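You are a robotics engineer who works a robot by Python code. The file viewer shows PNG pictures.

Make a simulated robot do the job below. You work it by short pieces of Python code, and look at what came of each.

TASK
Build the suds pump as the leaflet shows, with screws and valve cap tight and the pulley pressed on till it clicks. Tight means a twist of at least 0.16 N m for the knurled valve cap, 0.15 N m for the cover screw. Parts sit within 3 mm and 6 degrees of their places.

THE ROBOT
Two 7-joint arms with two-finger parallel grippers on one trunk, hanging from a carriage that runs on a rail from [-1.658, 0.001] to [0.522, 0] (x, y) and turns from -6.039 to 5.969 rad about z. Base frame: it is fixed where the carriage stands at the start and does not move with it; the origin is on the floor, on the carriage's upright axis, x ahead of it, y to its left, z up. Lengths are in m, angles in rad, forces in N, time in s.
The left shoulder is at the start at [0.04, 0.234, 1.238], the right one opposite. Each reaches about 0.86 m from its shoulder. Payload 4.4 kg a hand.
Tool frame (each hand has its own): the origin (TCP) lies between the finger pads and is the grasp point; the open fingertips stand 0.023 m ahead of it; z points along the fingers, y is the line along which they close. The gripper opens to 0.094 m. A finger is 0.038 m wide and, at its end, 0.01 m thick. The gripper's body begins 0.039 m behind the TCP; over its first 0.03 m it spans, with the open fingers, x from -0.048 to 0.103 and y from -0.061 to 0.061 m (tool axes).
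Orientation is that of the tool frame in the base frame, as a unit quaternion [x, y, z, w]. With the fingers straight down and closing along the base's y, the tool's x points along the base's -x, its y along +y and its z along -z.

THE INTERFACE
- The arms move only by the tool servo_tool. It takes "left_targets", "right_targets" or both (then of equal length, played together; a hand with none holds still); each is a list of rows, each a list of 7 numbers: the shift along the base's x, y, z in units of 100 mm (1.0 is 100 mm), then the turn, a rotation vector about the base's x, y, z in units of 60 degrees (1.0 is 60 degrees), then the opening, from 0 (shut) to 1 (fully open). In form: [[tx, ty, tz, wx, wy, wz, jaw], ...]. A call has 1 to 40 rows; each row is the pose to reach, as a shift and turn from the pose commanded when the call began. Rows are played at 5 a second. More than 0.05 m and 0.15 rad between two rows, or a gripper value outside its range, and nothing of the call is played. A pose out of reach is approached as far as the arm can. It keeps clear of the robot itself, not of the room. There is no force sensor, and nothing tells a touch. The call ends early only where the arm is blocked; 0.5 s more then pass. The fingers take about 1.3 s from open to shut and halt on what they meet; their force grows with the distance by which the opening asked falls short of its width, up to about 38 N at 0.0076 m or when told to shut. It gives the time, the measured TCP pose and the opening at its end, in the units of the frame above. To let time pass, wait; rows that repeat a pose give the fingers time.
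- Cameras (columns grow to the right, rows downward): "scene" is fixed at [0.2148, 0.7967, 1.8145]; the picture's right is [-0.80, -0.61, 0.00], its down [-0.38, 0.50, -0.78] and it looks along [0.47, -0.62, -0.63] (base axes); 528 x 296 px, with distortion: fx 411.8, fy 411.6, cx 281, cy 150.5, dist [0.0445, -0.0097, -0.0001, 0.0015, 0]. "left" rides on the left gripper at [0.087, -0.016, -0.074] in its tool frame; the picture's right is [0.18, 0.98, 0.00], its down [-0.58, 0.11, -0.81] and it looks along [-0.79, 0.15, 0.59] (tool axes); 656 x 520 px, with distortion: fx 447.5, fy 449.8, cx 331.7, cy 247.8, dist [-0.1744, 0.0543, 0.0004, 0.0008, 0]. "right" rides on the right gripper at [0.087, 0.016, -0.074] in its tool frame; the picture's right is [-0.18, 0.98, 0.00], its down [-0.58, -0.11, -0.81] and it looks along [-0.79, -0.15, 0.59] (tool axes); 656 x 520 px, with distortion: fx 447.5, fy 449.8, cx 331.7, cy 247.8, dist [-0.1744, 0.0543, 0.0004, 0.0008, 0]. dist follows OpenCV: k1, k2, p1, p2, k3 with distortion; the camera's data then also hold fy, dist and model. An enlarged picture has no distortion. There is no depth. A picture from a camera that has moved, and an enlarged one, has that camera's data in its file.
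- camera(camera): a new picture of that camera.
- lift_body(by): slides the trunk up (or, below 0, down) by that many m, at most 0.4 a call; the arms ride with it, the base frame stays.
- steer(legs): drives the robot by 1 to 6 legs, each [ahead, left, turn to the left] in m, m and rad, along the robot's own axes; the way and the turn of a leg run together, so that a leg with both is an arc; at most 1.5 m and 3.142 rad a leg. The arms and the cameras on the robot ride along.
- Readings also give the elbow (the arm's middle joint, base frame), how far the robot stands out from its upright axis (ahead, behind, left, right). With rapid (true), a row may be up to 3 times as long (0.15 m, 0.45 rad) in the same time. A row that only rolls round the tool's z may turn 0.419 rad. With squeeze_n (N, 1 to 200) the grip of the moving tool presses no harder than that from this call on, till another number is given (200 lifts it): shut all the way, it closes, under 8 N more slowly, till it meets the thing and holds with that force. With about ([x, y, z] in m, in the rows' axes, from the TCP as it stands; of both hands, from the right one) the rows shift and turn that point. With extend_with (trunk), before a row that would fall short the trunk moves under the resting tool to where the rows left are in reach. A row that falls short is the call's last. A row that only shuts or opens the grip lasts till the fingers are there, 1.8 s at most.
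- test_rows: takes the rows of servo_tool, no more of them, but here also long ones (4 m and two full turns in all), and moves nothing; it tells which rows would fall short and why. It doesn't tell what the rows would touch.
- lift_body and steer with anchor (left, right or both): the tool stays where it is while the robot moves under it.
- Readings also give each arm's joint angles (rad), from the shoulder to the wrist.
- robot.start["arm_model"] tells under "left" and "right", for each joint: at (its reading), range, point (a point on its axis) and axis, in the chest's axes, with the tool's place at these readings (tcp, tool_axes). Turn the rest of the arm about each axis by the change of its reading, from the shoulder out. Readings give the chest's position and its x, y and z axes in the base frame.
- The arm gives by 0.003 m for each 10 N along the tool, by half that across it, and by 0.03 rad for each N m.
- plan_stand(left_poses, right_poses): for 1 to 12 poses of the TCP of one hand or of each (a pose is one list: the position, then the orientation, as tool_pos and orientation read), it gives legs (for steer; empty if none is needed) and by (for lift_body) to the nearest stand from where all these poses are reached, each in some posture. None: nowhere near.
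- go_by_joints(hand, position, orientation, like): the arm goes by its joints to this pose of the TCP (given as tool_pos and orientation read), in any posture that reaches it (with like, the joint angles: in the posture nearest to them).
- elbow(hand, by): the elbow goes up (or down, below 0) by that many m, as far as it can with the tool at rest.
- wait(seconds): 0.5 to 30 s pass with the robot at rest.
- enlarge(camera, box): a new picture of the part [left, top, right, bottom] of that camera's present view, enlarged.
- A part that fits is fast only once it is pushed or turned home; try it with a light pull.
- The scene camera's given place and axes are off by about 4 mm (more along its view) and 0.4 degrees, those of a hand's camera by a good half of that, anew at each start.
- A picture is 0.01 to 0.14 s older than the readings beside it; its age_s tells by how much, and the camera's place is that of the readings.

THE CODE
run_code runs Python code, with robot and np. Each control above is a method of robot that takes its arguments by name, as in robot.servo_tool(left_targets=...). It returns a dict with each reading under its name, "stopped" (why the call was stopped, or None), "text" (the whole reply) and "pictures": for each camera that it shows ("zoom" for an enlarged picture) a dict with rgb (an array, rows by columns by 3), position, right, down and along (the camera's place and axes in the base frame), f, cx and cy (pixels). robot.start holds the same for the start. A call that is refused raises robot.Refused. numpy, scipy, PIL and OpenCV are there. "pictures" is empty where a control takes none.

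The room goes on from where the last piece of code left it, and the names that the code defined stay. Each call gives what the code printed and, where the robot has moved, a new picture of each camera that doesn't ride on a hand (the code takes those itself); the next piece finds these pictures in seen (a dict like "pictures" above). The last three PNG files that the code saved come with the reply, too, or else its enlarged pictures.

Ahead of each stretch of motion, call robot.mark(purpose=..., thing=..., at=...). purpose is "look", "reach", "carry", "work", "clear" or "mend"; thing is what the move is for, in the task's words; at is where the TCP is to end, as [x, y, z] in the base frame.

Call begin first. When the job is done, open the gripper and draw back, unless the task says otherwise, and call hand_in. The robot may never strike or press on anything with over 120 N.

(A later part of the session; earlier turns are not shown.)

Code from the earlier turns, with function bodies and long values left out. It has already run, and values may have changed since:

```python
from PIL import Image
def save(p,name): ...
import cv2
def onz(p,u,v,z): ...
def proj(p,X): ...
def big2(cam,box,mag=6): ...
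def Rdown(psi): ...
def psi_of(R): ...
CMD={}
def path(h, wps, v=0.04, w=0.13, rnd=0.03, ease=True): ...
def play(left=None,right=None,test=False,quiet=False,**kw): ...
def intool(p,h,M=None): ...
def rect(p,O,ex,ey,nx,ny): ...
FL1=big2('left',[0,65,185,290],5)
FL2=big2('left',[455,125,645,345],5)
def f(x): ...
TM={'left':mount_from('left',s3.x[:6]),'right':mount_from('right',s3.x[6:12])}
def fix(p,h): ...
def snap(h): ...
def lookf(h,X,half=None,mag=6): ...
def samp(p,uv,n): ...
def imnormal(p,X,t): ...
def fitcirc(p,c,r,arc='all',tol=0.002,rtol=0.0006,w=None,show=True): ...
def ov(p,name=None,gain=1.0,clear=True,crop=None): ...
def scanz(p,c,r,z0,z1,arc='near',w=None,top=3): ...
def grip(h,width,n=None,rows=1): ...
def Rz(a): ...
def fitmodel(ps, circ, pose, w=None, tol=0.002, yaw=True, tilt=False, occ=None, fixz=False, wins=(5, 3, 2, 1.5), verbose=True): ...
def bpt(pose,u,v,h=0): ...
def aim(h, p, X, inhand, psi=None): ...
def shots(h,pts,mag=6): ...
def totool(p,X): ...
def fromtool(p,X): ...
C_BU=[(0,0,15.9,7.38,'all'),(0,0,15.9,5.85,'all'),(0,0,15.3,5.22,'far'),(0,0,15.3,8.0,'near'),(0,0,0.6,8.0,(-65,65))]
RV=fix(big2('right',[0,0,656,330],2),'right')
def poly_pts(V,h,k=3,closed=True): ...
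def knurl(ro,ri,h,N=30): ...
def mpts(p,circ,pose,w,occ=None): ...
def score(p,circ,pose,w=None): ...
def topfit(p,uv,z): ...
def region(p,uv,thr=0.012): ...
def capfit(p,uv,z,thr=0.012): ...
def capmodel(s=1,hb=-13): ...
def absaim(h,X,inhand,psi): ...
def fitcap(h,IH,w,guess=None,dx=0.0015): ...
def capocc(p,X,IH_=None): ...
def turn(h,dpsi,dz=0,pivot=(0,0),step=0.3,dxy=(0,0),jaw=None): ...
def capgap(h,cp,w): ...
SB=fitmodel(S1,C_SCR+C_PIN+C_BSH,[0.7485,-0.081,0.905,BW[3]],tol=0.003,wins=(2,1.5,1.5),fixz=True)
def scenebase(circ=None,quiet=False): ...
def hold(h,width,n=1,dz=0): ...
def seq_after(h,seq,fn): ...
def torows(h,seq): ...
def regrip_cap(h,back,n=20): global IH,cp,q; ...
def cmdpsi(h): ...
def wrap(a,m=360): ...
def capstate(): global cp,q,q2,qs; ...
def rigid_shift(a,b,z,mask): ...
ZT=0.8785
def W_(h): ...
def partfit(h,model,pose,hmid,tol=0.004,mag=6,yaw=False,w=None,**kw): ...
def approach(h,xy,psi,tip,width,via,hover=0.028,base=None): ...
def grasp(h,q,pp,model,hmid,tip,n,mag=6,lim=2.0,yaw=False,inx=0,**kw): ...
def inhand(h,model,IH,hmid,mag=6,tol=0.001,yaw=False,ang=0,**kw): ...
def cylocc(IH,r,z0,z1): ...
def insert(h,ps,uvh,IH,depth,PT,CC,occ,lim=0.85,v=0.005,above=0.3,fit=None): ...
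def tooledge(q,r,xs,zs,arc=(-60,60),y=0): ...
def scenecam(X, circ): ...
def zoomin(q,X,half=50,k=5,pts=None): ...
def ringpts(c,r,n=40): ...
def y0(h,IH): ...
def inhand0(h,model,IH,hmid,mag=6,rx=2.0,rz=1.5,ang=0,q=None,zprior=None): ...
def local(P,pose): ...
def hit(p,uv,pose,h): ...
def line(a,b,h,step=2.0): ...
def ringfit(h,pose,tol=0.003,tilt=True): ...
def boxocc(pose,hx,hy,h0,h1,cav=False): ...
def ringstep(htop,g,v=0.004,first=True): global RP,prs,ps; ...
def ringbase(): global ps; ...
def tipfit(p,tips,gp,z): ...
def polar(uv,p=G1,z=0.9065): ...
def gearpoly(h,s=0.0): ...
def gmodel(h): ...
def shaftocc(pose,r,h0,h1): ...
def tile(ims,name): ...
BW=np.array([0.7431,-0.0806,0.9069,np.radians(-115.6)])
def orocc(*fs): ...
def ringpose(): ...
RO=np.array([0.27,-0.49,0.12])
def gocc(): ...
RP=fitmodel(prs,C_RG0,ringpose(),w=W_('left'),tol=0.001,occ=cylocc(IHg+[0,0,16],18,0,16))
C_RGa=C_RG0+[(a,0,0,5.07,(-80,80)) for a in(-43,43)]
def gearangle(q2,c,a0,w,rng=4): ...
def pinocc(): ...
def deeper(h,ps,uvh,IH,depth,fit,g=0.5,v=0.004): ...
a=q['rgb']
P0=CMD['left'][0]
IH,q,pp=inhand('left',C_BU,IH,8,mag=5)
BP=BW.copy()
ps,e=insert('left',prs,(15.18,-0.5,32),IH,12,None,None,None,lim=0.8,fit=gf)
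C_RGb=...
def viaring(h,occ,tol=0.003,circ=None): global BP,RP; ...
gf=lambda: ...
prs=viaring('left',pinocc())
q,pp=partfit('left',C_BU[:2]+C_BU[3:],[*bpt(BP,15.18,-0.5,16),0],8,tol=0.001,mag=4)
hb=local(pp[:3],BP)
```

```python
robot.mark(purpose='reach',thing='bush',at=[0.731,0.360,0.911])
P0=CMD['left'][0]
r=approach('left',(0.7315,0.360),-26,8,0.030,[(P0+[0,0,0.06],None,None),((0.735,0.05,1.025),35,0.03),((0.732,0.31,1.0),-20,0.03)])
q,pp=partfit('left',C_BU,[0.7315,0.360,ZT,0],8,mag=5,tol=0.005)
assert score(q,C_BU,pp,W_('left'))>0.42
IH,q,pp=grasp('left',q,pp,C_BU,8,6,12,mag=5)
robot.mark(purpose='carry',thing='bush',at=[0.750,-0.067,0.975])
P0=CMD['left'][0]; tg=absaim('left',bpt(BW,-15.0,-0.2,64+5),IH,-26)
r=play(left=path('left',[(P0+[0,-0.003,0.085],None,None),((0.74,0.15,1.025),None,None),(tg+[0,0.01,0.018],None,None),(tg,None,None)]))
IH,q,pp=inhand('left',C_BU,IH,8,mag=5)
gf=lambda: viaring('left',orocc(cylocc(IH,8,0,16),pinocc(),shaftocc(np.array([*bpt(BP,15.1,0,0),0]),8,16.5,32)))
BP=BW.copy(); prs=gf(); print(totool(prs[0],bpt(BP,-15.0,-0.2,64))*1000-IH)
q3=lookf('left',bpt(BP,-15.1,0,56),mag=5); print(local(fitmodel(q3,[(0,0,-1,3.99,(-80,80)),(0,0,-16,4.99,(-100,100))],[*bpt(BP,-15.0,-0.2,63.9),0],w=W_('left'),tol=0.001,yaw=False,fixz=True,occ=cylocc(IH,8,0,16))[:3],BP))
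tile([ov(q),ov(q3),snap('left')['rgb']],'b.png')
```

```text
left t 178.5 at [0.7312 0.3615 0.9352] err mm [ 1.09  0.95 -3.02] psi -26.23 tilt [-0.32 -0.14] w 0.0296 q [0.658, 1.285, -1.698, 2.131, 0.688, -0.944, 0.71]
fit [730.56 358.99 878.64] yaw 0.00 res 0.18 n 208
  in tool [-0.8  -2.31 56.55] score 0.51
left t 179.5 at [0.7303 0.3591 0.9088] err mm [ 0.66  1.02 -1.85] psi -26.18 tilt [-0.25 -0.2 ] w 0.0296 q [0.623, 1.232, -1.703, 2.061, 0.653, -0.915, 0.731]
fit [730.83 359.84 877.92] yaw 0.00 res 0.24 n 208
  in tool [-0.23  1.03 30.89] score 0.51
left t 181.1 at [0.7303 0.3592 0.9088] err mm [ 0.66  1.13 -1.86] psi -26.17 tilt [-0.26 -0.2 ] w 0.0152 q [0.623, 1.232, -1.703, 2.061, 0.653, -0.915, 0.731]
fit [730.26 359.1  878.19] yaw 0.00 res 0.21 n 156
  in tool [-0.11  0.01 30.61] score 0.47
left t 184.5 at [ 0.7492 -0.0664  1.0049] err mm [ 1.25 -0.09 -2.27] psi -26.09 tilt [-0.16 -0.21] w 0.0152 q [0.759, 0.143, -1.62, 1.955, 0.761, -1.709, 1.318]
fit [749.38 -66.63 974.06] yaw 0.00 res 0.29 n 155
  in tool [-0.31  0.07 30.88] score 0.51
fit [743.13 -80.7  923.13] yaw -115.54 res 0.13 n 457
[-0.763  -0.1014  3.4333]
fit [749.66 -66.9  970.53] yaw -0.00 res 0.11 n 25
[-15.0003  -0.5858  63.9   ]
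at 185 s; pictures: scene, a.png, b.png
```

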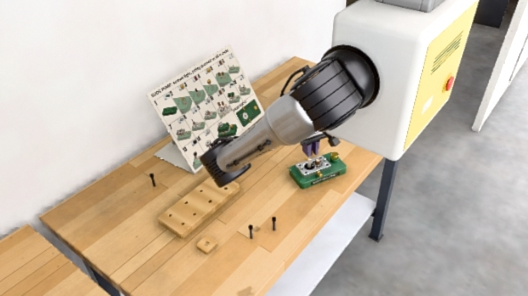

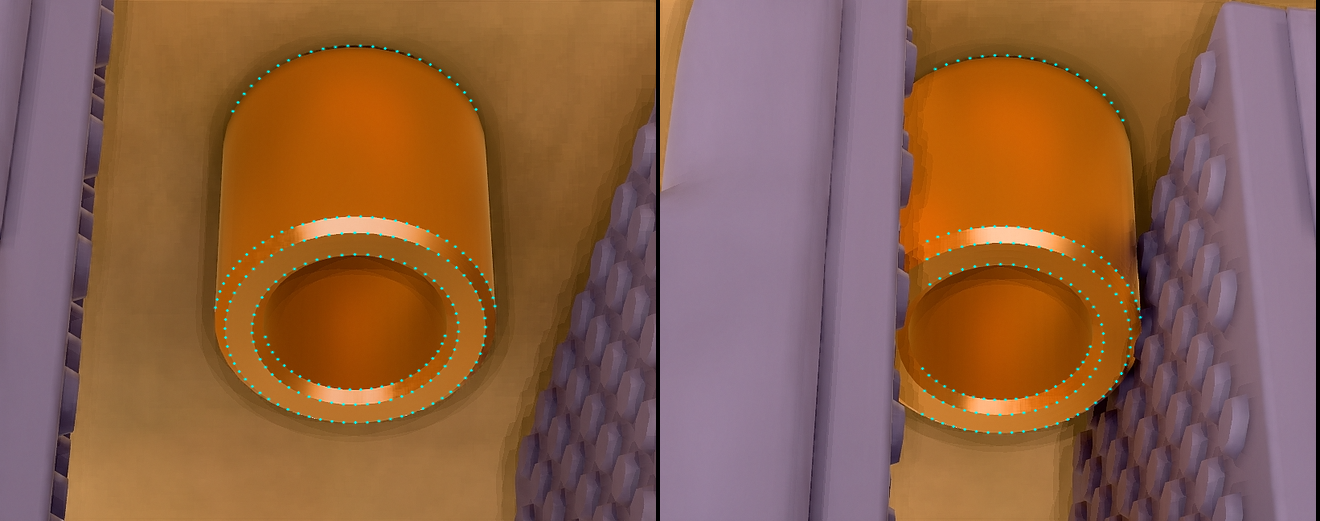

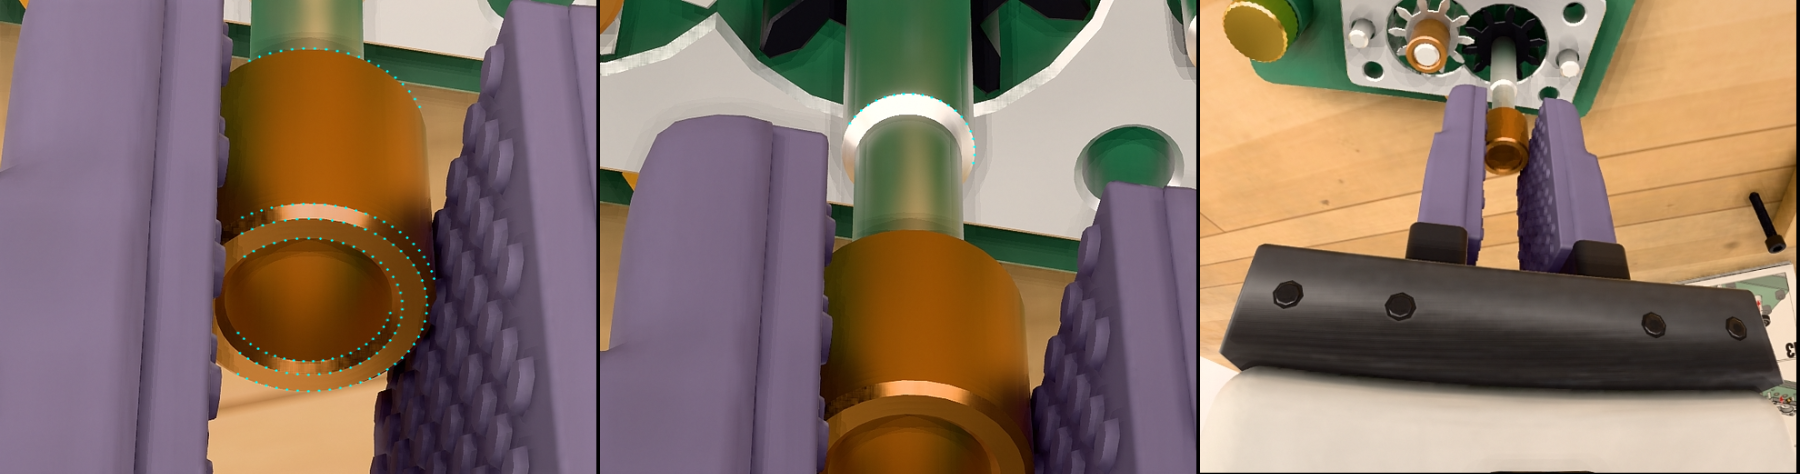

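```python
RO=np.array([0.18,0.08,0.05]); prs=gf()
ps,e=insert('left',prs,(-15.1,0,49),IH,21,None,None,None,lim=0.8,fit=gf,above=1.0,v=0.006)
print(e)
assert e[2]<-15
robot.mark(purpose='clear',thing='bush',at=[0.750,-0.067,1.03])
r=grip('left',0.024)
prs=viaring('left',orocc(pinocc(),shaftocc(np.array([*bpt(BP,15.1,0,0),0]),8,16.5,32)))
q,pp=partfit('left',[(0,0,15.9,7.38,(-110,110))]+C_BU[3:],[*bpt(BP,-15.1,0,16),0],8,tol=0.001,mag=4); hb=local(pp[:3],BP); print(hb); tile([ov(q),snap('left')['rgb']],'a.png')
```

```text
fit [743.12 -80.7  923.15] yaw -115.55 res 0.15 n 457
fit [742.86 -80.54 923.42] yaw -115.62 res 0.33 n 403
  at mouth, error [0.16 0.31 1.32]
left t 187.5 at [ 0.7486 -0.0662  0.9665] err mm [ 0.49  0.15 -0.97] psi -26.12 tilt [-0.11 -0.16] w 0.0152 q [0.719, 0.152, -1.655, 1.871, 0.705, -1.625, 1.278]
fit [742.7  -80.52 923.02] yaw -115.56 res 0.22 n 368
  inserted, error [ -0.47  -0.12 -19.89] wanted -21
[ -0.4686  -0.1237 -19.8919]
left t 188.3 at [ 0.7485 -0.0662  0.9665] err mm [ 0.37  0.13 -0.98] psi -26.13 tilt [-0.12 -0.16] w 0.0241 q [0.717, 0.152, -1.655, 1.871, 0.705, -1.625, 1.276]
fit [742.75 -80.45 923.2 ] yaw -115.56 res 0.20 n 350
fit [749.01 -66.61 922.09] yaw -0.00 res 0.20 n 106
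  in tool [-0.65  0.05 44.4 ] score 0.60
[-15.0051  -0.2576  15.3936]
at 188 s; pictures: scene, a.png
```

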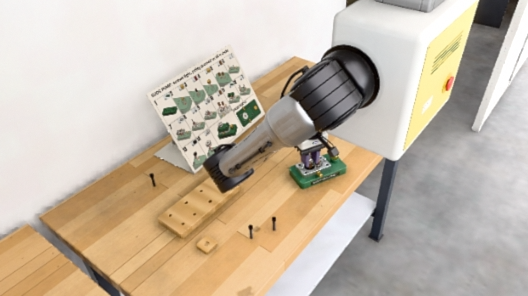

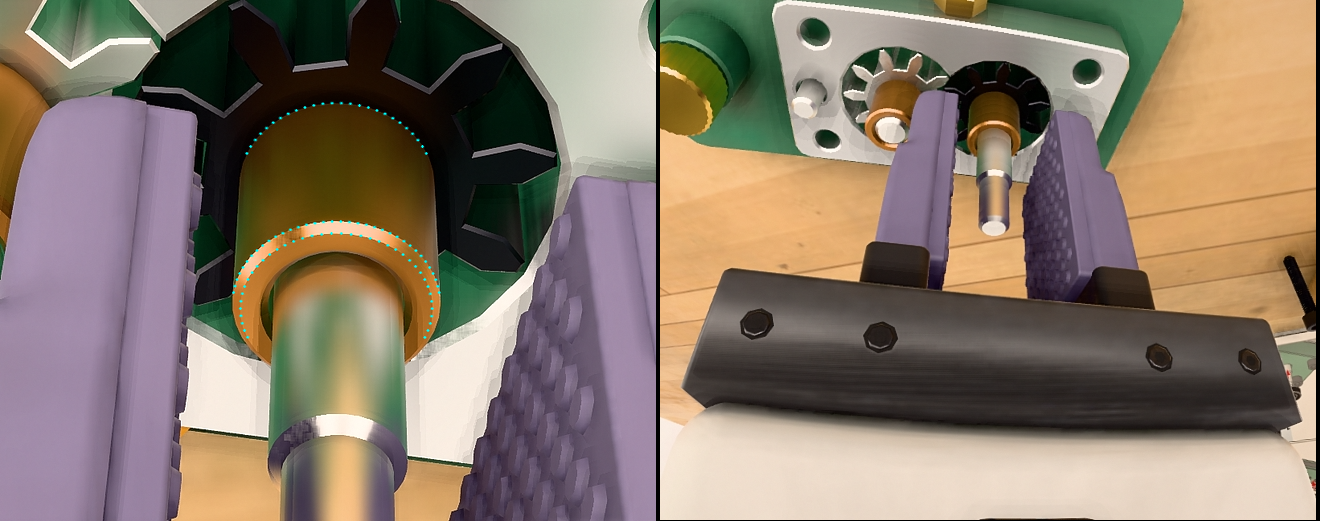

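```python
BW=np.array([0.7430,-0.0806,0.9068,np.radians(-115.58)])
# cover pose from the earlier right-hand picture
cv_=[onz(RV,*uv,0.8985) for uv in((1000,437),(953,496),(1172,462),(1113,516),(1091,483))]; print(np.array(cv_))
CO=np.mean(cv_[:4],0); d=(cv_[2]+cv_[3]-cv_[0]-cv_[1]); CY=np.degrees(np.arctan2(d[1],d[0])); print(CO,CY)
robot.mark(purpose='reach',thing='cover',at=[float(CO[0]),float(CO[1]),0.906])
P0=CMD['left'][0]; ob=bpt(BW,-132,0,0); ob[2]=1.025
sl=path('left',[(P0+[0,0,0.05],None,None),(ob,-115.6,0.07)])
tg=absaim('right',[CO[0],CO[1],ZT],[0,0,27],CY)-Rdown(CY)@np.array([-0.012,0,0])+[0,0,0.05]
sr=path('right',[(tg+[-0.02,0,0.025],CY-5,0.078),(tg,CY,0.078)])
play(left=sl,right=sr,test=True); r=play(left=sl,right=sr)
tile([snap('left')['rgb'],snap('right')['rgb']],'a.png')
```

```text
[[ 1.0019 -0.4345  0.8985]
 [ 1.0213 -0.4706  0.8985]
 [ 1.0736 -0.3967  0.8985]
 [ 1.0928 -0.4322  0.8985]
 [ 1.0606 -0.4261  0.8985]]
[ 1.0474 -0.4335  0.8985] 28.040432743554938
every row is in reach
left t 191.8 at [0.8003 0.0377 1.0238] err mm [ 0.28 -0.79 -1.19] psi -115.66 tilt [ 0.   -0.07] w 0.0692 q [1.147, 0.394, -1.892, 2.107, 0.976, -1.388, -0.183]
right t 191.8 at [ 1.038  -0.4376  0.9569] err mm [1.61 1.83 1.03] psi 28.10 tilt [ 0.04 -0.07] w 0.0778 q [0.817, 0.848, -1.169, 1.168, 1.194, -1.213, -0.202]
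at 192 s; pictures: scene, a.png
```

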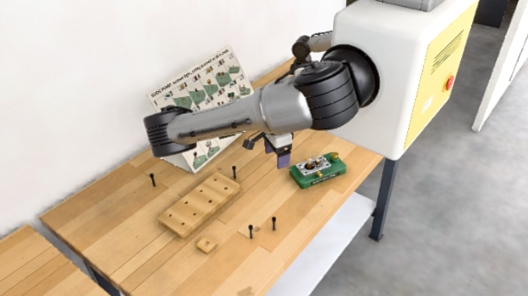

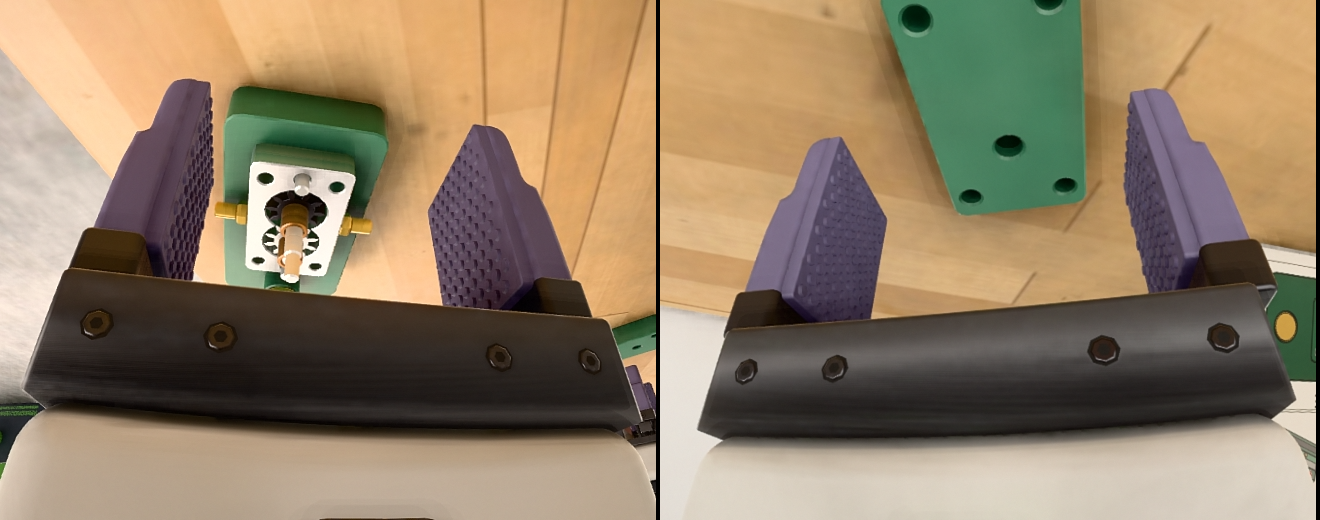

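```python
raw=snap('right'); CV=fix(big2('right',[215,0,440,225],5),'right'); zc=0.8985; cs={}
for k,uv,r0 in(('a',(256,19),0.0044),('c',(311,197),0.0044),('d',(405,185),0.0044),('h',(349,145),0.0055)):
    c,rr,e=fitcirc(CV,onz(raw,*uv,zc-0.0008),r0,tol=0.001,rtol=0.0004); cs[k]=c; print(k,c,round(rr*1000,3),e)
print(np.linalg.norm(cs['a']-cs['c']),np.linalg.norm(cs['c']-cs['d']),np.linalg.norm(cs['h']-(cs['c']+cs['d'])/2))
ov(CV,'a.png',gain=1.3)
LR=viaring('left',orocc(pinocc(),shaftocc(np.array([*bpt(BP,-15.1,0,0),0]),8,16.5,32)))
```

```text
a [ 1.0194 -0.468   0.8977] 4.46 0.1497611318417771
c [ 1.0917 -0.4299  0.8977] 4.447 0.1458423559110722
d [ 1.0726 -0.3937  0.8977] 4.44 0.13821090811559059
h [ 1.0597 -0.4236  0.8977] 5.57 0.13310032333254174
0.08175543436856299 0.04088680980951861 0.025457414996231643
fit [742.74 -81.   923.91] yaw -115.45 res 0.15 n 776
at 192 s; pictures: a.png
```

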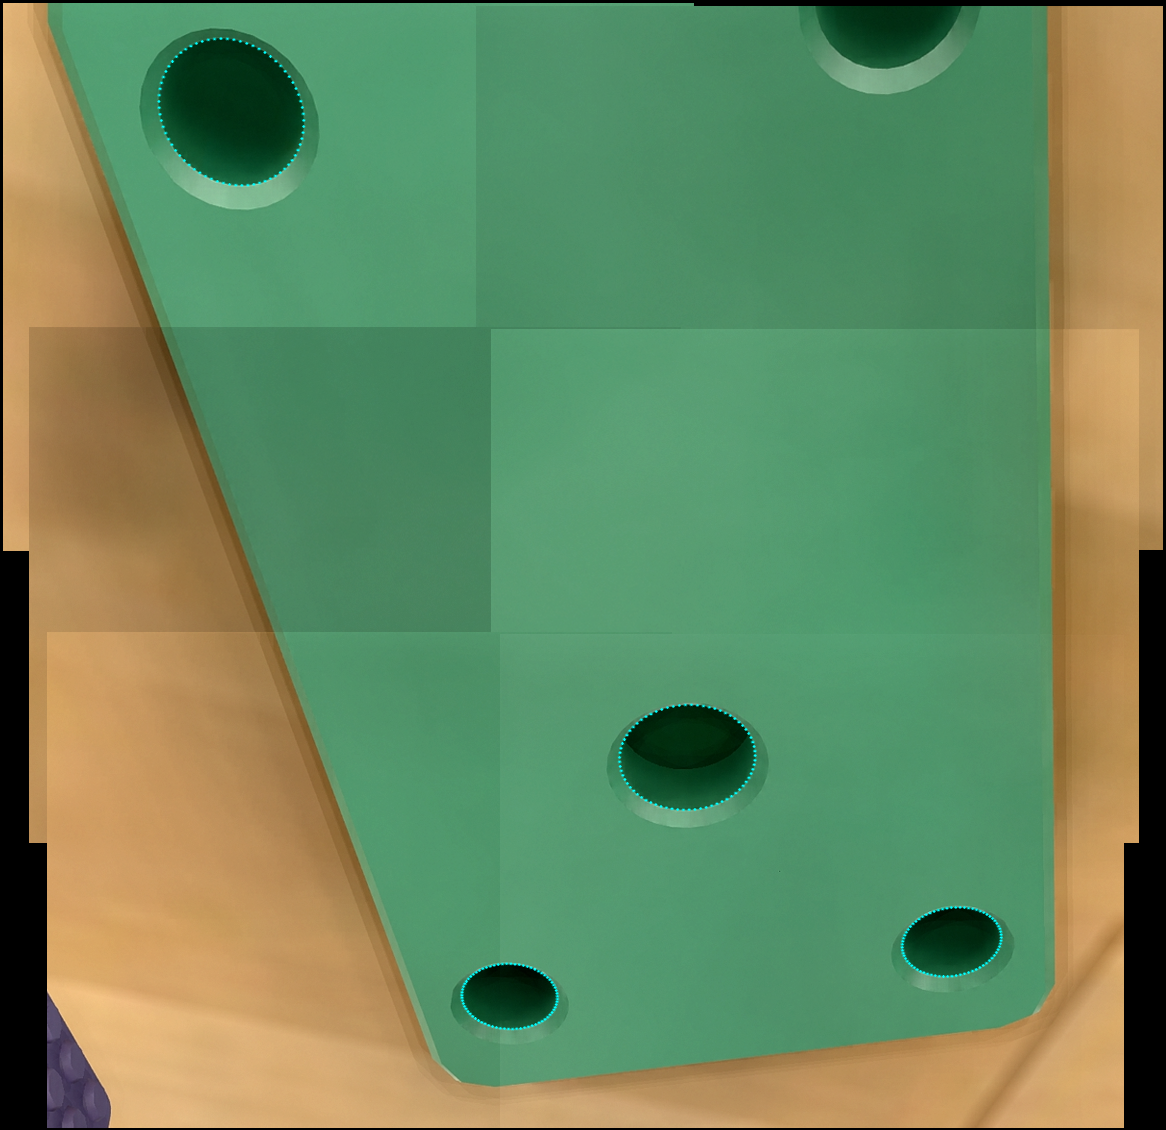

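```python
C_CV=[(a,b,-1,4.36,'far') for a in(-40,40) for b in(-20,20)]+[(a,b,0,5.35,'all') for a in(-40,40) for b in(-20,20)]+[(-15.1,0,-1,5.45,'far'),(-15.1,0,0,6.44,'all')]
o=CV['position']; c0=o+((cs['a']+cs['d'])/2-o)/1.022+[0,0,0.001]; d=cs['a']-cs['c']
CP=fitmodel(CV,C_CV,[*c0,np.arctan2(d[1],d[0])],tol=0.0005,tilt=True); print(totool(CV,CP)*1000)
print(hit(CV,(1052,600),CP,-1),hit(CV,(260,600),CP,-1),hit(CV,(750,1057),CP,0),[(round((z-CP[2])*1000,2),s) for z,s in scanz(CV,bpt(CP,-15.1,0),0.00545,CP[2]-0.01,CP[2]-0.003,(150,210))])
def coverfit(h,pose,tol=0.003,tilt=True,occ=None,M=None,pts=((40,-20),(40,20),(-15,0),(-40,-20),(-40,20))):
    ps=shots(h,[bpt(pose,*a) for a in pts],mag=6); pose=fitmodel(ps,M or C_CV,pose,w=W_(h),tol=tol,tilt=tilt,occ=occ)
    print('  cover in tool',np.round(totool(ps[0],pose)*1000,2),'yaw %.2f'%wrap(np.degrees(pose[3])-psi_of(ps[0]['toolR']),180)); return ps,pose
PSI=cmdpsi('right')+wrap(np.degrees(CP[3])+180-psi_of(CV['toolR']))
tg=aim('right',CV,CP[:3],[0,0,6]); P0=CMD['right'][0]
r=play(right=path('right',[((tg[0],tg[1],(tg[2]+P0[2])/2+0.003),PSI,None),(tg,PSI,0.074)],v=0.018))
ps,CP=coverfit('right',CP); e=totool(ps[0],CP)*1000
assert abs(e[0])<2.5 and abs(e[1])<2.5
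r=grip('right',0,38)
ps,CP=coverfit('right',CP); CIH=totool(ps[0],CP)*1000
tile([ov(ps[0]),ov(ps[2]),snap('right')['rgb']],'a.png')
```

```text
fit [1044.03 -431.57  901.53] yaw -152.20 res 0.18 n 345 tilt [-0.   -0.01]
[-8.1349  2.6101 55.3922]
[ -4.7903 -29.0359  -1.    ] [ 5.603  29.1251 -1.    ] [-51.0523  -0.7139   0.    ] [(np.float64(-5.98), 0.473), (np.float64(-3.14), 0.205), (np.float64(-3.22), 0.204)]
right t 193.6 at [ 1.042  -0.4342  0.9075] err mm [-0.44 -0.84  0.97] psi 27.67 tilt [-0.23  0.03] w 0.0743 q [0.785, 0.738, -1.169, 0.977, 1.185, -1.134, -0.278]
fit [1042.76 -433.35  902.02] yaw -152.19 res 0.25 n 349 tilt [-0.    0.12]
  cover in tool [-1.12  0.4   5.45] yaw 0.14
right t 194.7 at [ 1.0419 -0.4341  0.9075] err mm [-0.56 -0.7   0.96] psi 27.69 tilt [-0.24  0.05] w 0.0578 q [0.785, 0.74, -1.169, 0.977, 1.185, -1.134, -0.278]
fit [1042.81 -433.51  902.06] yaw -152.21 res 0.28 n 348 tilt [0.02 0.11]
  cover in tool [-1.13  0.05  5.4 ] yaw 0.10
at 195 s; pictures: scene, a.png
```

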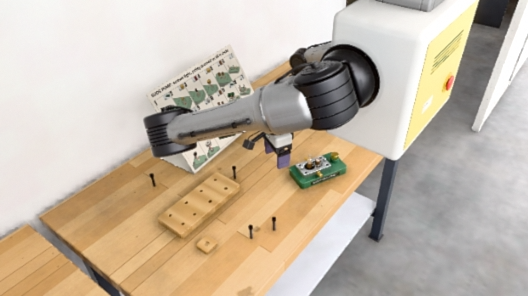

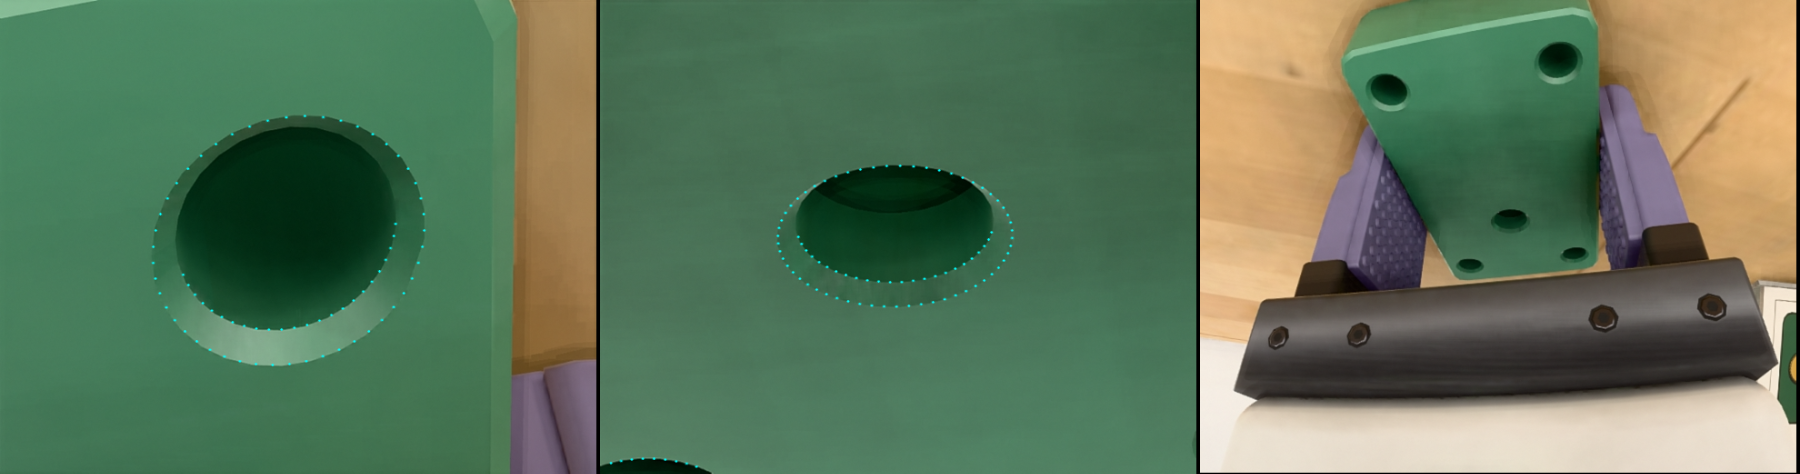

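```python
robot.mark(purpose='carry',thing='cover',at=[0.743,-0.081,0.951])
PSI=np.degrees(BW[3])+180-0.1
P0=CMD['right'][0]; tg=absaim('right',bpt(BW,0,0,69+22),CIH,PSI)
sq=path('right',[(P0+[-0.005,0.005,0.07],None,None),((0.80,-0.16,1.025),PSI-4,None),(tg+[0,0,0.017],PSI,None),(tg,PSI,None)])
play(right=sq,test=True); r=play(right=sq)
raw=snap('right'); ps,CP=coverfit('right',np.array([*fromtool(raw,CIH),np.radians(psi_of(raw['toolR'])+180.1)]),tol=0.001); CIH=totool(ps[0],CP)*1000
print('by readings',local(CP[:3],BW))
tile([snap('left')['rgb'],snap('right')['rgb']],'a.png'); save(lookf('scene',bpt(SB,10,0,45)),'b.png')
```

```text
every row is in reach
right t 198.2 at [ 0.7425 -0.0819  1.0017] err mm [ 0.35  0.07 -1.94] psi 64.12 tilt [-0.03  0.07] w 0.0578 q [0.637, 0.569, -1.518, 2.255, 0.67, -1.688, 0.487]
fit [742.97 -80.79 996.19] yaw 244.22 res 0.30 n 356 tilt [-0.2  -0.09]
  cover in tool [-1.16  0.04  5.46] yaw 0.10
by readings [ 0.1851  0.0571 89.3937]
at 198 s; pictures: scene, a.png, b.png
```

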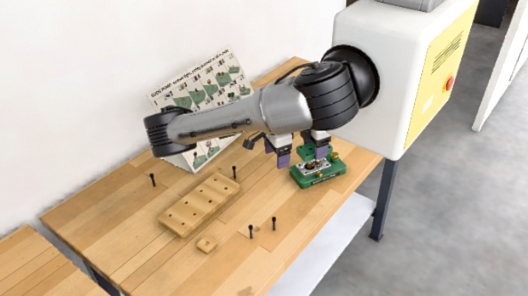

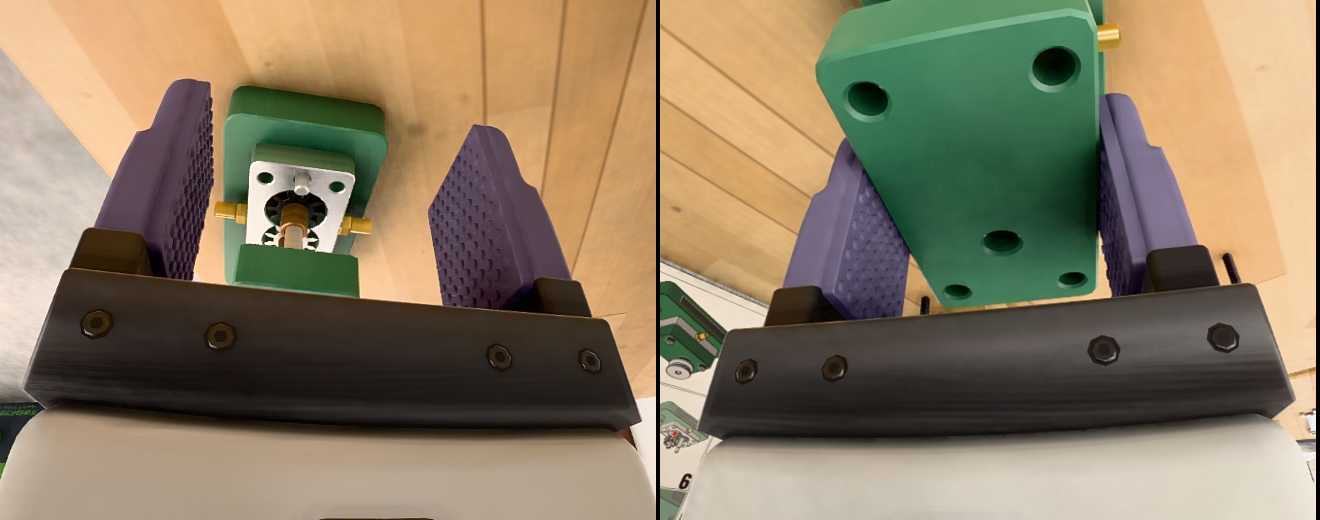

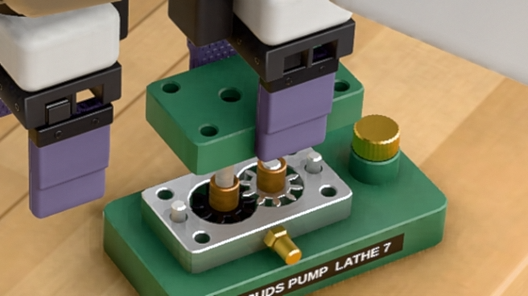

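```python
def bodyocc(p,X):
    # the gripper rail hides the lower part of the raw picture
    q=dict(p); Rc=np.stack([p['right'],p['down'],p['along']],1); c=(X-p['position'])@Rc; x,y=c[:,0]/c[:,2],c[:,1]/c[:,2]
    return y>(0.088+0.092*x if p['cam']=='left' else 0.125-0.092*x)
def vline(u,v,h0,h1,n=8): return (np.array([[u,v,h] for h in np.linspace(h0,h1,n)])/1000,np.tile([0,0,1.],(n,1)),'all')
C_CVe=[line((-52,-22),(-52,22),-21),line((-52,-22),(-52,22),-1),line((-51,-22),(-51,22),0)]
C_CVL=[(-40,b,-1,4.36,'far') for b in(-20,20)]+[(-40,b,0,5.35,'all') for b in(-20,20)]+C_CVe
C_RL=[(-40,b,0,5.18,'all') for b in(-20,20)]+[(-40,b,-0.8,4.38,'far') for b in(-20,20)]+[(-43,0,0,5.07,(-80,80)),line((-51.2,-23),(-51.2,23),0),line((-45,-28.2),(-20,-28.2),0),line((-45,28.2),(-20,28.2),0)]
def observe(guess,holes=True):
    global BP,RP
    oc=boxocc(guess,52,29,-22,0); ps=shots('left',[bpt(BP,-42,0,16.5)],mag=5)+shots('left',[bpt(BP,-62,0,0)],mag=3.5)
    RP=fitmodel(ps[:1],C_RL,ringpose(),w=W_('left'),tol=0.002,occ=orocc(oc,shaftocc(np.array([*bpt(BP,-43,0,0),0]),4,16.5,26)))
    g=guess.copy(); pc=shots('left',[bpt(g,-46,-12,-8),bpt(g,-46,12,-8)],mag=6)
    g=fitmodel(pc,C_CVL if holes else C_CVe,g,w=W_('left'),tol=0.002,occ=bodyocc,yaw=holes,fixz=not holes)
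    e=local(g[:3],RP); print('cover on ring',np.round(e,2),'near end',np.round(local(bpt(g,-43,0),RP)+[43,0,0],2),'yaw %.2f'%wrap(np.degrees(g[3]-RP[3]))); return ps,pc,g,e
CP[3]-=2*np.pi*(CP[3]>np.pi)
q=shots('left',[bpt(CP,-52,0,-14)],mag=4)[0]; q['_ov']=[proj(q,np.array([bpt(CP,-52,v,-21) for v in np.arange(-22,23,2)]+[bpt(CP,-46,v,h) for v in(-29,29) for h in np.arange(-21,-5,2)]))]; a=ov(q)
P0=CMD['right'][0]
r=play(right=path('right',[(P0+[0,0,-0.0155],None,None)],v=0.006))
raw=snap('right'); g=np.array([*fromtool(raw,CIH),np.radians(psi_of(raw['toolR'])-179.9)])
ps,pc,g,e=observe(g)
tile([a,ov(ps[0])],'a.png'); tile([ov(pc[0]),ov(pc[1])],'b.png')
```

```text
right t 199.2 at [ 0.7426 -0.0816  0.9879] err mm [ 0.46  0.36 -0.18] psi 64.19 tilt [-0.11  0.01] w 0.0578 q [0.62, 0.569, -1.531, 2.217, 0.646, -1.651, 0.469]
fit [742.67 -81.02 923.61] yaw -115.51 res 0.13 n 216
fit [743.06 -80.13 983.37] yaw -116.08 res 0.17 n 166
cover on ring [-0.97 -0.02 59.76] near end [-0.97  0.41 59.76] yaw -0.57
at 199 s; pictures: scene, a.png, b.png
```

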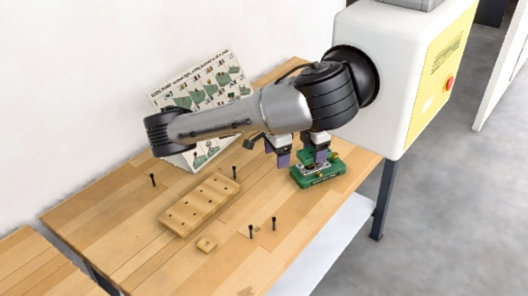

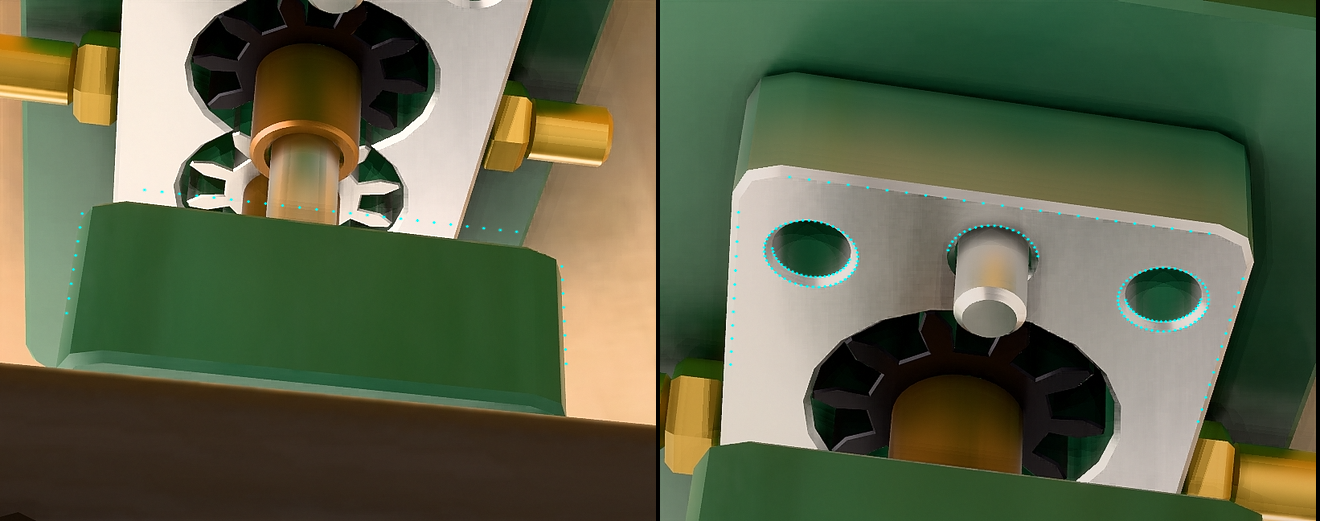

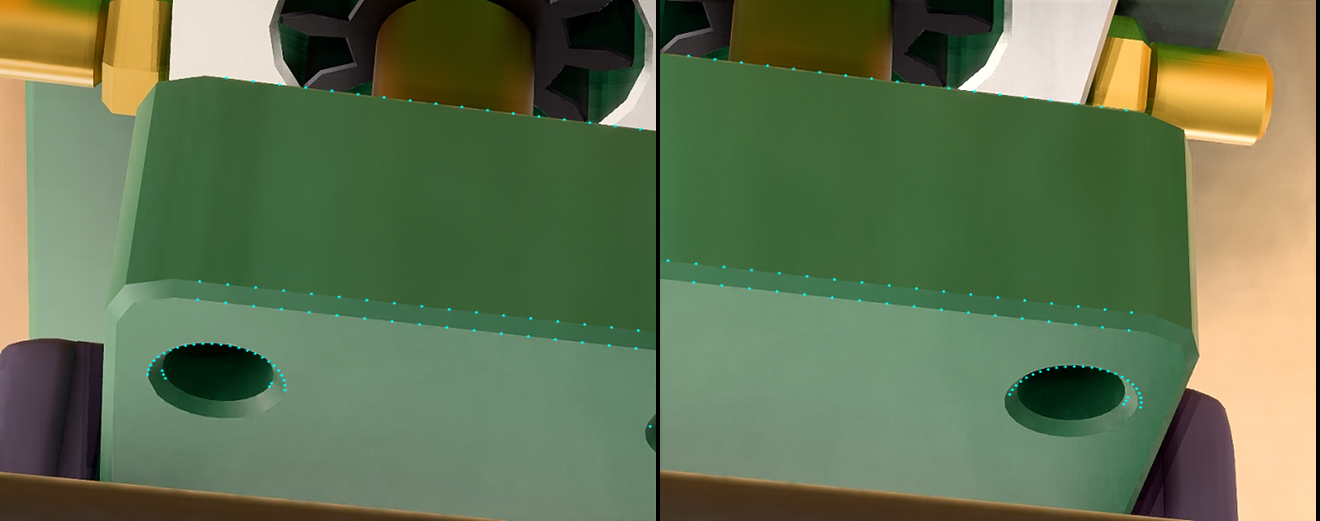

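```python
def coverstep(e,htop,gn,dyaw=0,v=0.005):
    d=Rz(BW[3])@np.array([-(e[0]+0.15)*gn,-(e[1]+0.05)*gn,htop-e[2]])/1000; P0,R0,_=CMD['right']; R1=Rz(np.radians(dyaw))@R0
    play(right=path('right',[(P0+d*[1,1,0.25],R1,None),(P0+d,R1,None)],v=v))
    raw=snap('right'); g=np.array([*fromtool(raw,CIH),np.radians(psi_of(raw['toolR'])-179.9)]); print('yaw by readings %.2f'%wrap(np.degrees(g[3]-BW[3])))
    return observe(g)
ps,pc,g,e=coverstep(e,40.0,0.85,0.3)
prs,CP=coverfit('right',g,tol=0.001)
q=lookf('right',bpt(CP,-15.1,0,3),mag=5)
tile([ov(ps[0]),ov(pc[0]),q['rgb']],'a.png')
```

```text
right t 200.6 at [ 0.7409 -0.0818  0.969 ] err mm [-0.98  0.79  0.64] psi 64.62 tilt [-0.05 -0.05] w 0.0578 q [0.602, 0.567, -1.548, 2.169, 0.616, -1.607, 0.445]
yaw by readings 0.30
fit [742.51 -81.05 923.52] yaw -115.49 res 0.15 n 204
fit [741.61 -81.68 963.34] yaw -115.63 res 0.19 n 271
cover on ring [ 0.95 -0.55 39.81] near end [ 0.95 -0.44 39.81] yaw -0.14
fit [740.82 -81.31 964.07] yaw -115.57 res 0.34 n 349 tilt [-0.29  0.21]
  cover in tool [-0.41  0.23  4.91] yaw -0.19
at 201 s; pictures: scene, a.png
```

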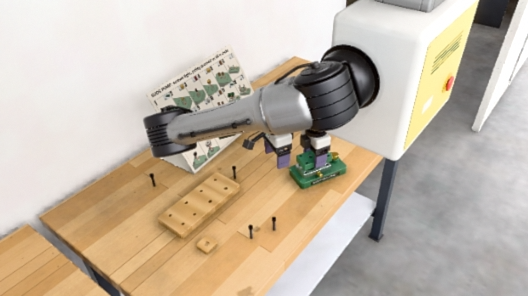

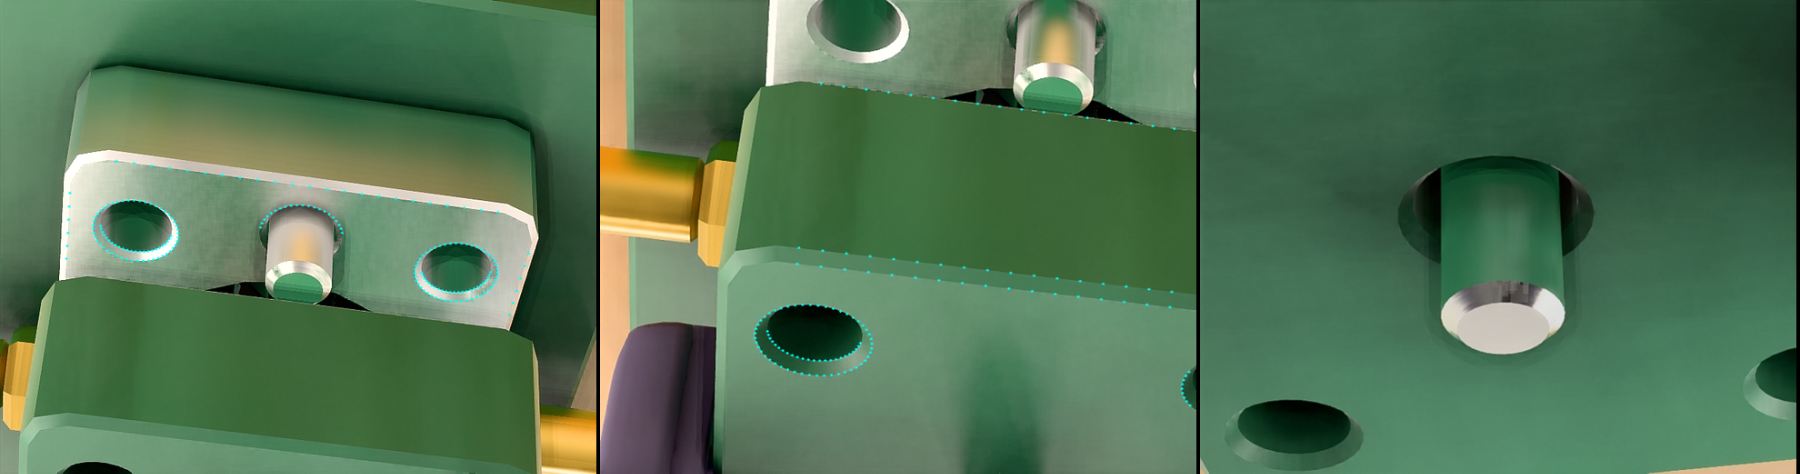

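```python
ps,pc,g,e=coverstep(e,37.8,0.6,0,v=0.003)
if np.hypot(e[0]+0.15,e[1])<0.8:
    ps,pc,g,e=coverstep(e,28.5,0.4,0,v=0.003)
tile([ov(ps[0]),ov(pc[0]),ov(pc[1])],'a.png')
```

```text
right t 201.5 at [ 0.7429 -0.0812  0.967 ] err mm [0.5  0.9  0.68] psi 64.63 tilt [-0.09  0.15] w 0.0578 q [0.6, 0.565, -1.548, 2.162, 0.614, -1.602, 0.442]
yaw by readings 0.31
fit [742.58 -81.1  923.6 ] yaw -115.48 res 0.17 n 150
fit [742.27 -81.35 960.99] yaw -115.47 res 0.17 n 277
cover on ring [ 0.35 -0.17 37.38] near end [ 0.35 -0.18 37.38] yaw 0.02
right t 202.6 at [ 0.7435 -0.0819  0.9572] err mm [ 1.02  0.02 -0.29] psi 64.58 tilt [-0.18  0.09] w 0.0578 q [0.592, 0.564, -1.553, 2.138, 0.602, -1.581, 0.433]
yaw by readings 0.26
fit [743.5  -78.69 926.23] yaw -115.53 res 0.13 n 35
fit [742.73 -80.77 952.95] yaw -115.54 res 0.14 n 287
cover on ring [ 2.21  0.2  26.72] near end [ 2.21  0.22 26.72] yaw -0.01
at 203 s; pictures: scene, a.png
```

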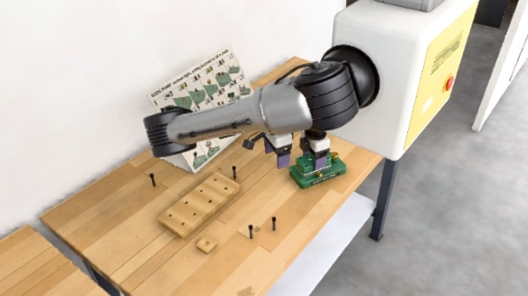

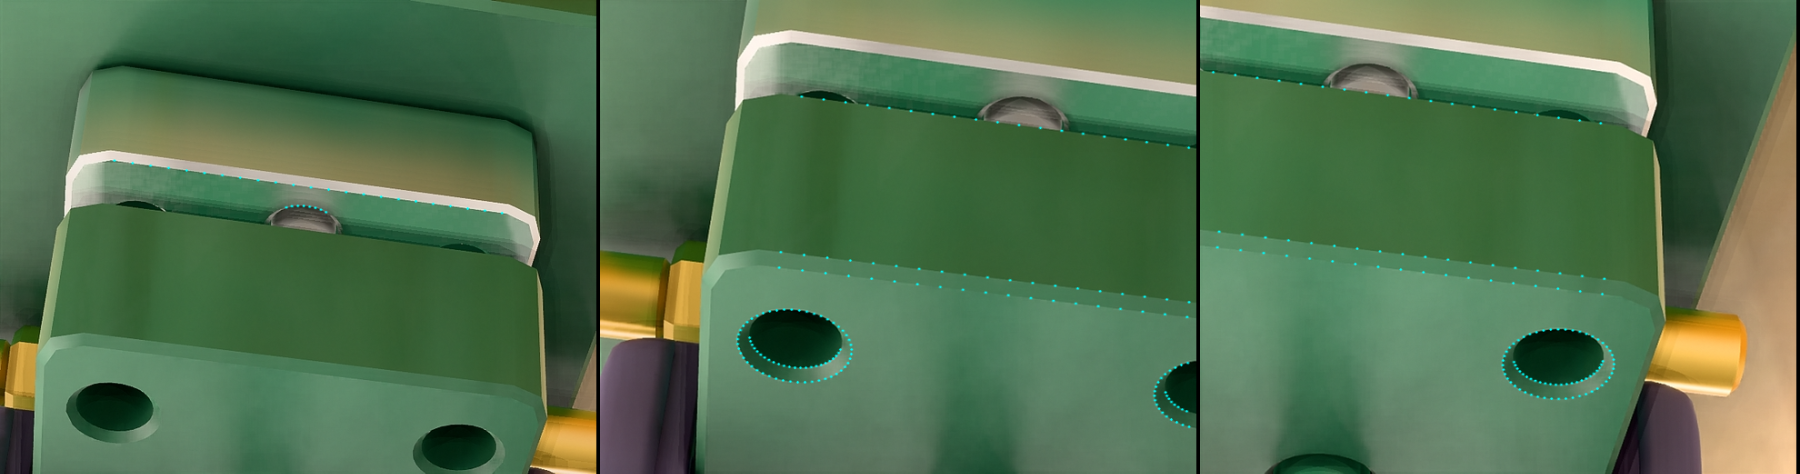

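```python
RPL=np.array([0.74258,-0.0811,0.9236,np.radians(-115.48)])
P0=CMD['right'][0]; r=play(right=path('right',[(P0+[0,0,-0.0082],None,None)],v=0.003))
def coverL(g):
    pc=shots('left',[bpt(g,-46,-12,-8),bpt(g,-46,12,-8)],mag=6)+shots('left',[bpt(g,40,0,0)],mag=5)
    g=fitmodel(pc,C_CVL,g,w=W_('left'),tol=0.002,occ=bodyocc); print('cover on ring',np.round(local(g[:3],RPL),2),wrap(np.degrees(g[3]-RPL[3]))); return pc,g
pc,g=coverL(np.array([*bpt(RPL,0,0,22),RPL[3]]))
prs,CP=coverfit('right',np.array([*fromtool(snap('right'),CIH),g[3]]),tol=0.001)
tile([ov(pc[0]),ov(pc[1]),lookf('scene',bpt(SB,10,0,30))['rgb']],'a.png')
```

```text
right t 203.8 at [ 0.7432 -0.0814  0.9522] err mm [0.69 0.53 2.91] psi 64.66 tilt [-0.12 -0.02] w 0.0578 q [0.586, 0.56, -1.557, 2.121, 0.597, -1.569, 0.428]
fit [742.95 -81.11 945.7 ] yaw -115.43 res 0.15 n 293
cover on ring [-0.15  0.33 22.1 ] 0.04881325532554115
fit [743.66 -80.34 946.7 ] yaw -115.25 res 0.26 n 352 tilt [-0.08  0.05]
  cover in tool [-1.15  0.04  5.46] yaw 0.09
at 204 s; pictures: scene, a.png
```

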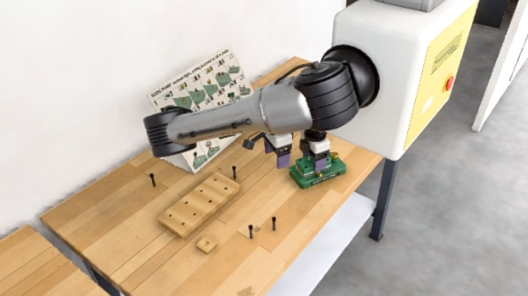

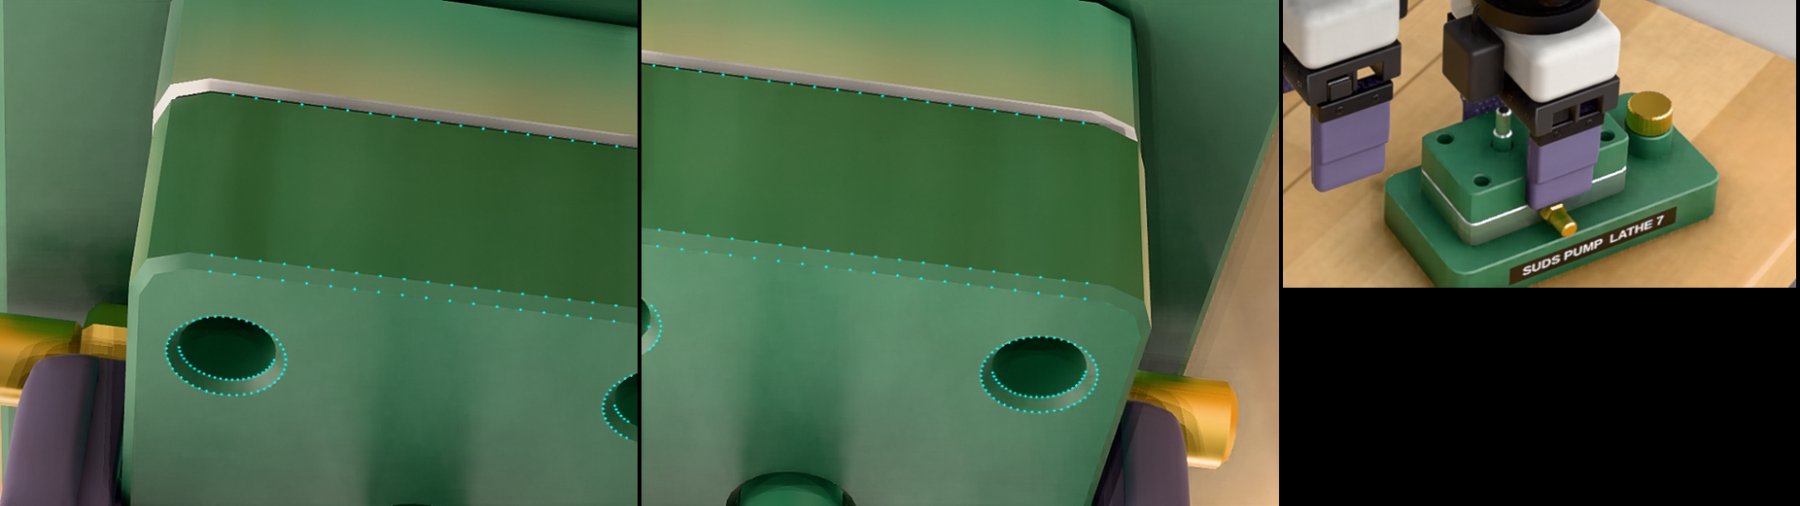

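```python
def sideimg(p,h,x,y0):
    im=rect(intool(p,h,TM),[x,y0,-0.04],[0,1/14000,0],[0,0,1/14000],520,960); im=np.clip(im*1.3,0,255).astype(np.uint8)
    return im
FLa=big2('left',[60,65,230,290],5); w=W_('left'); print(w)
ims=[]
for p,y0_,sg,ww in((FL1,-0.075,-1,0.094),(FL2,0.040,1,0.094),(FLa,-0.0625,-1,w)):
    im=sideimg(p,'left',0.019,y0_)
    for t in(0,5,10,15,20):
        u=int((sg*(ww/2+t/1000)-y0_)*14000); cv2.line(im,(u,0),(u,959),(0,255,0),1)
    for z in(23,13,8,3,-2,-7,-27): v=int((z/1000+0.04)*14000); cv2.line(im,(0,v),(519,v),(255,0,0),1); cv2.putText(im,str(23-z),(2,v-2),0,0.6,(255,0,0),2)
    ims.append(im)
tile(ims,'a.png')
q=lookf('scene',bpt(SB,-60,0,75)); Image.fromarray(cv2.resize(q['rgb'],None,fx=3,fy=3,interpolation=cv2.INTER_CUBIC)).save('b.png')
```

```text
0.0692
at 204 s; pictures: a.png, b.png
```

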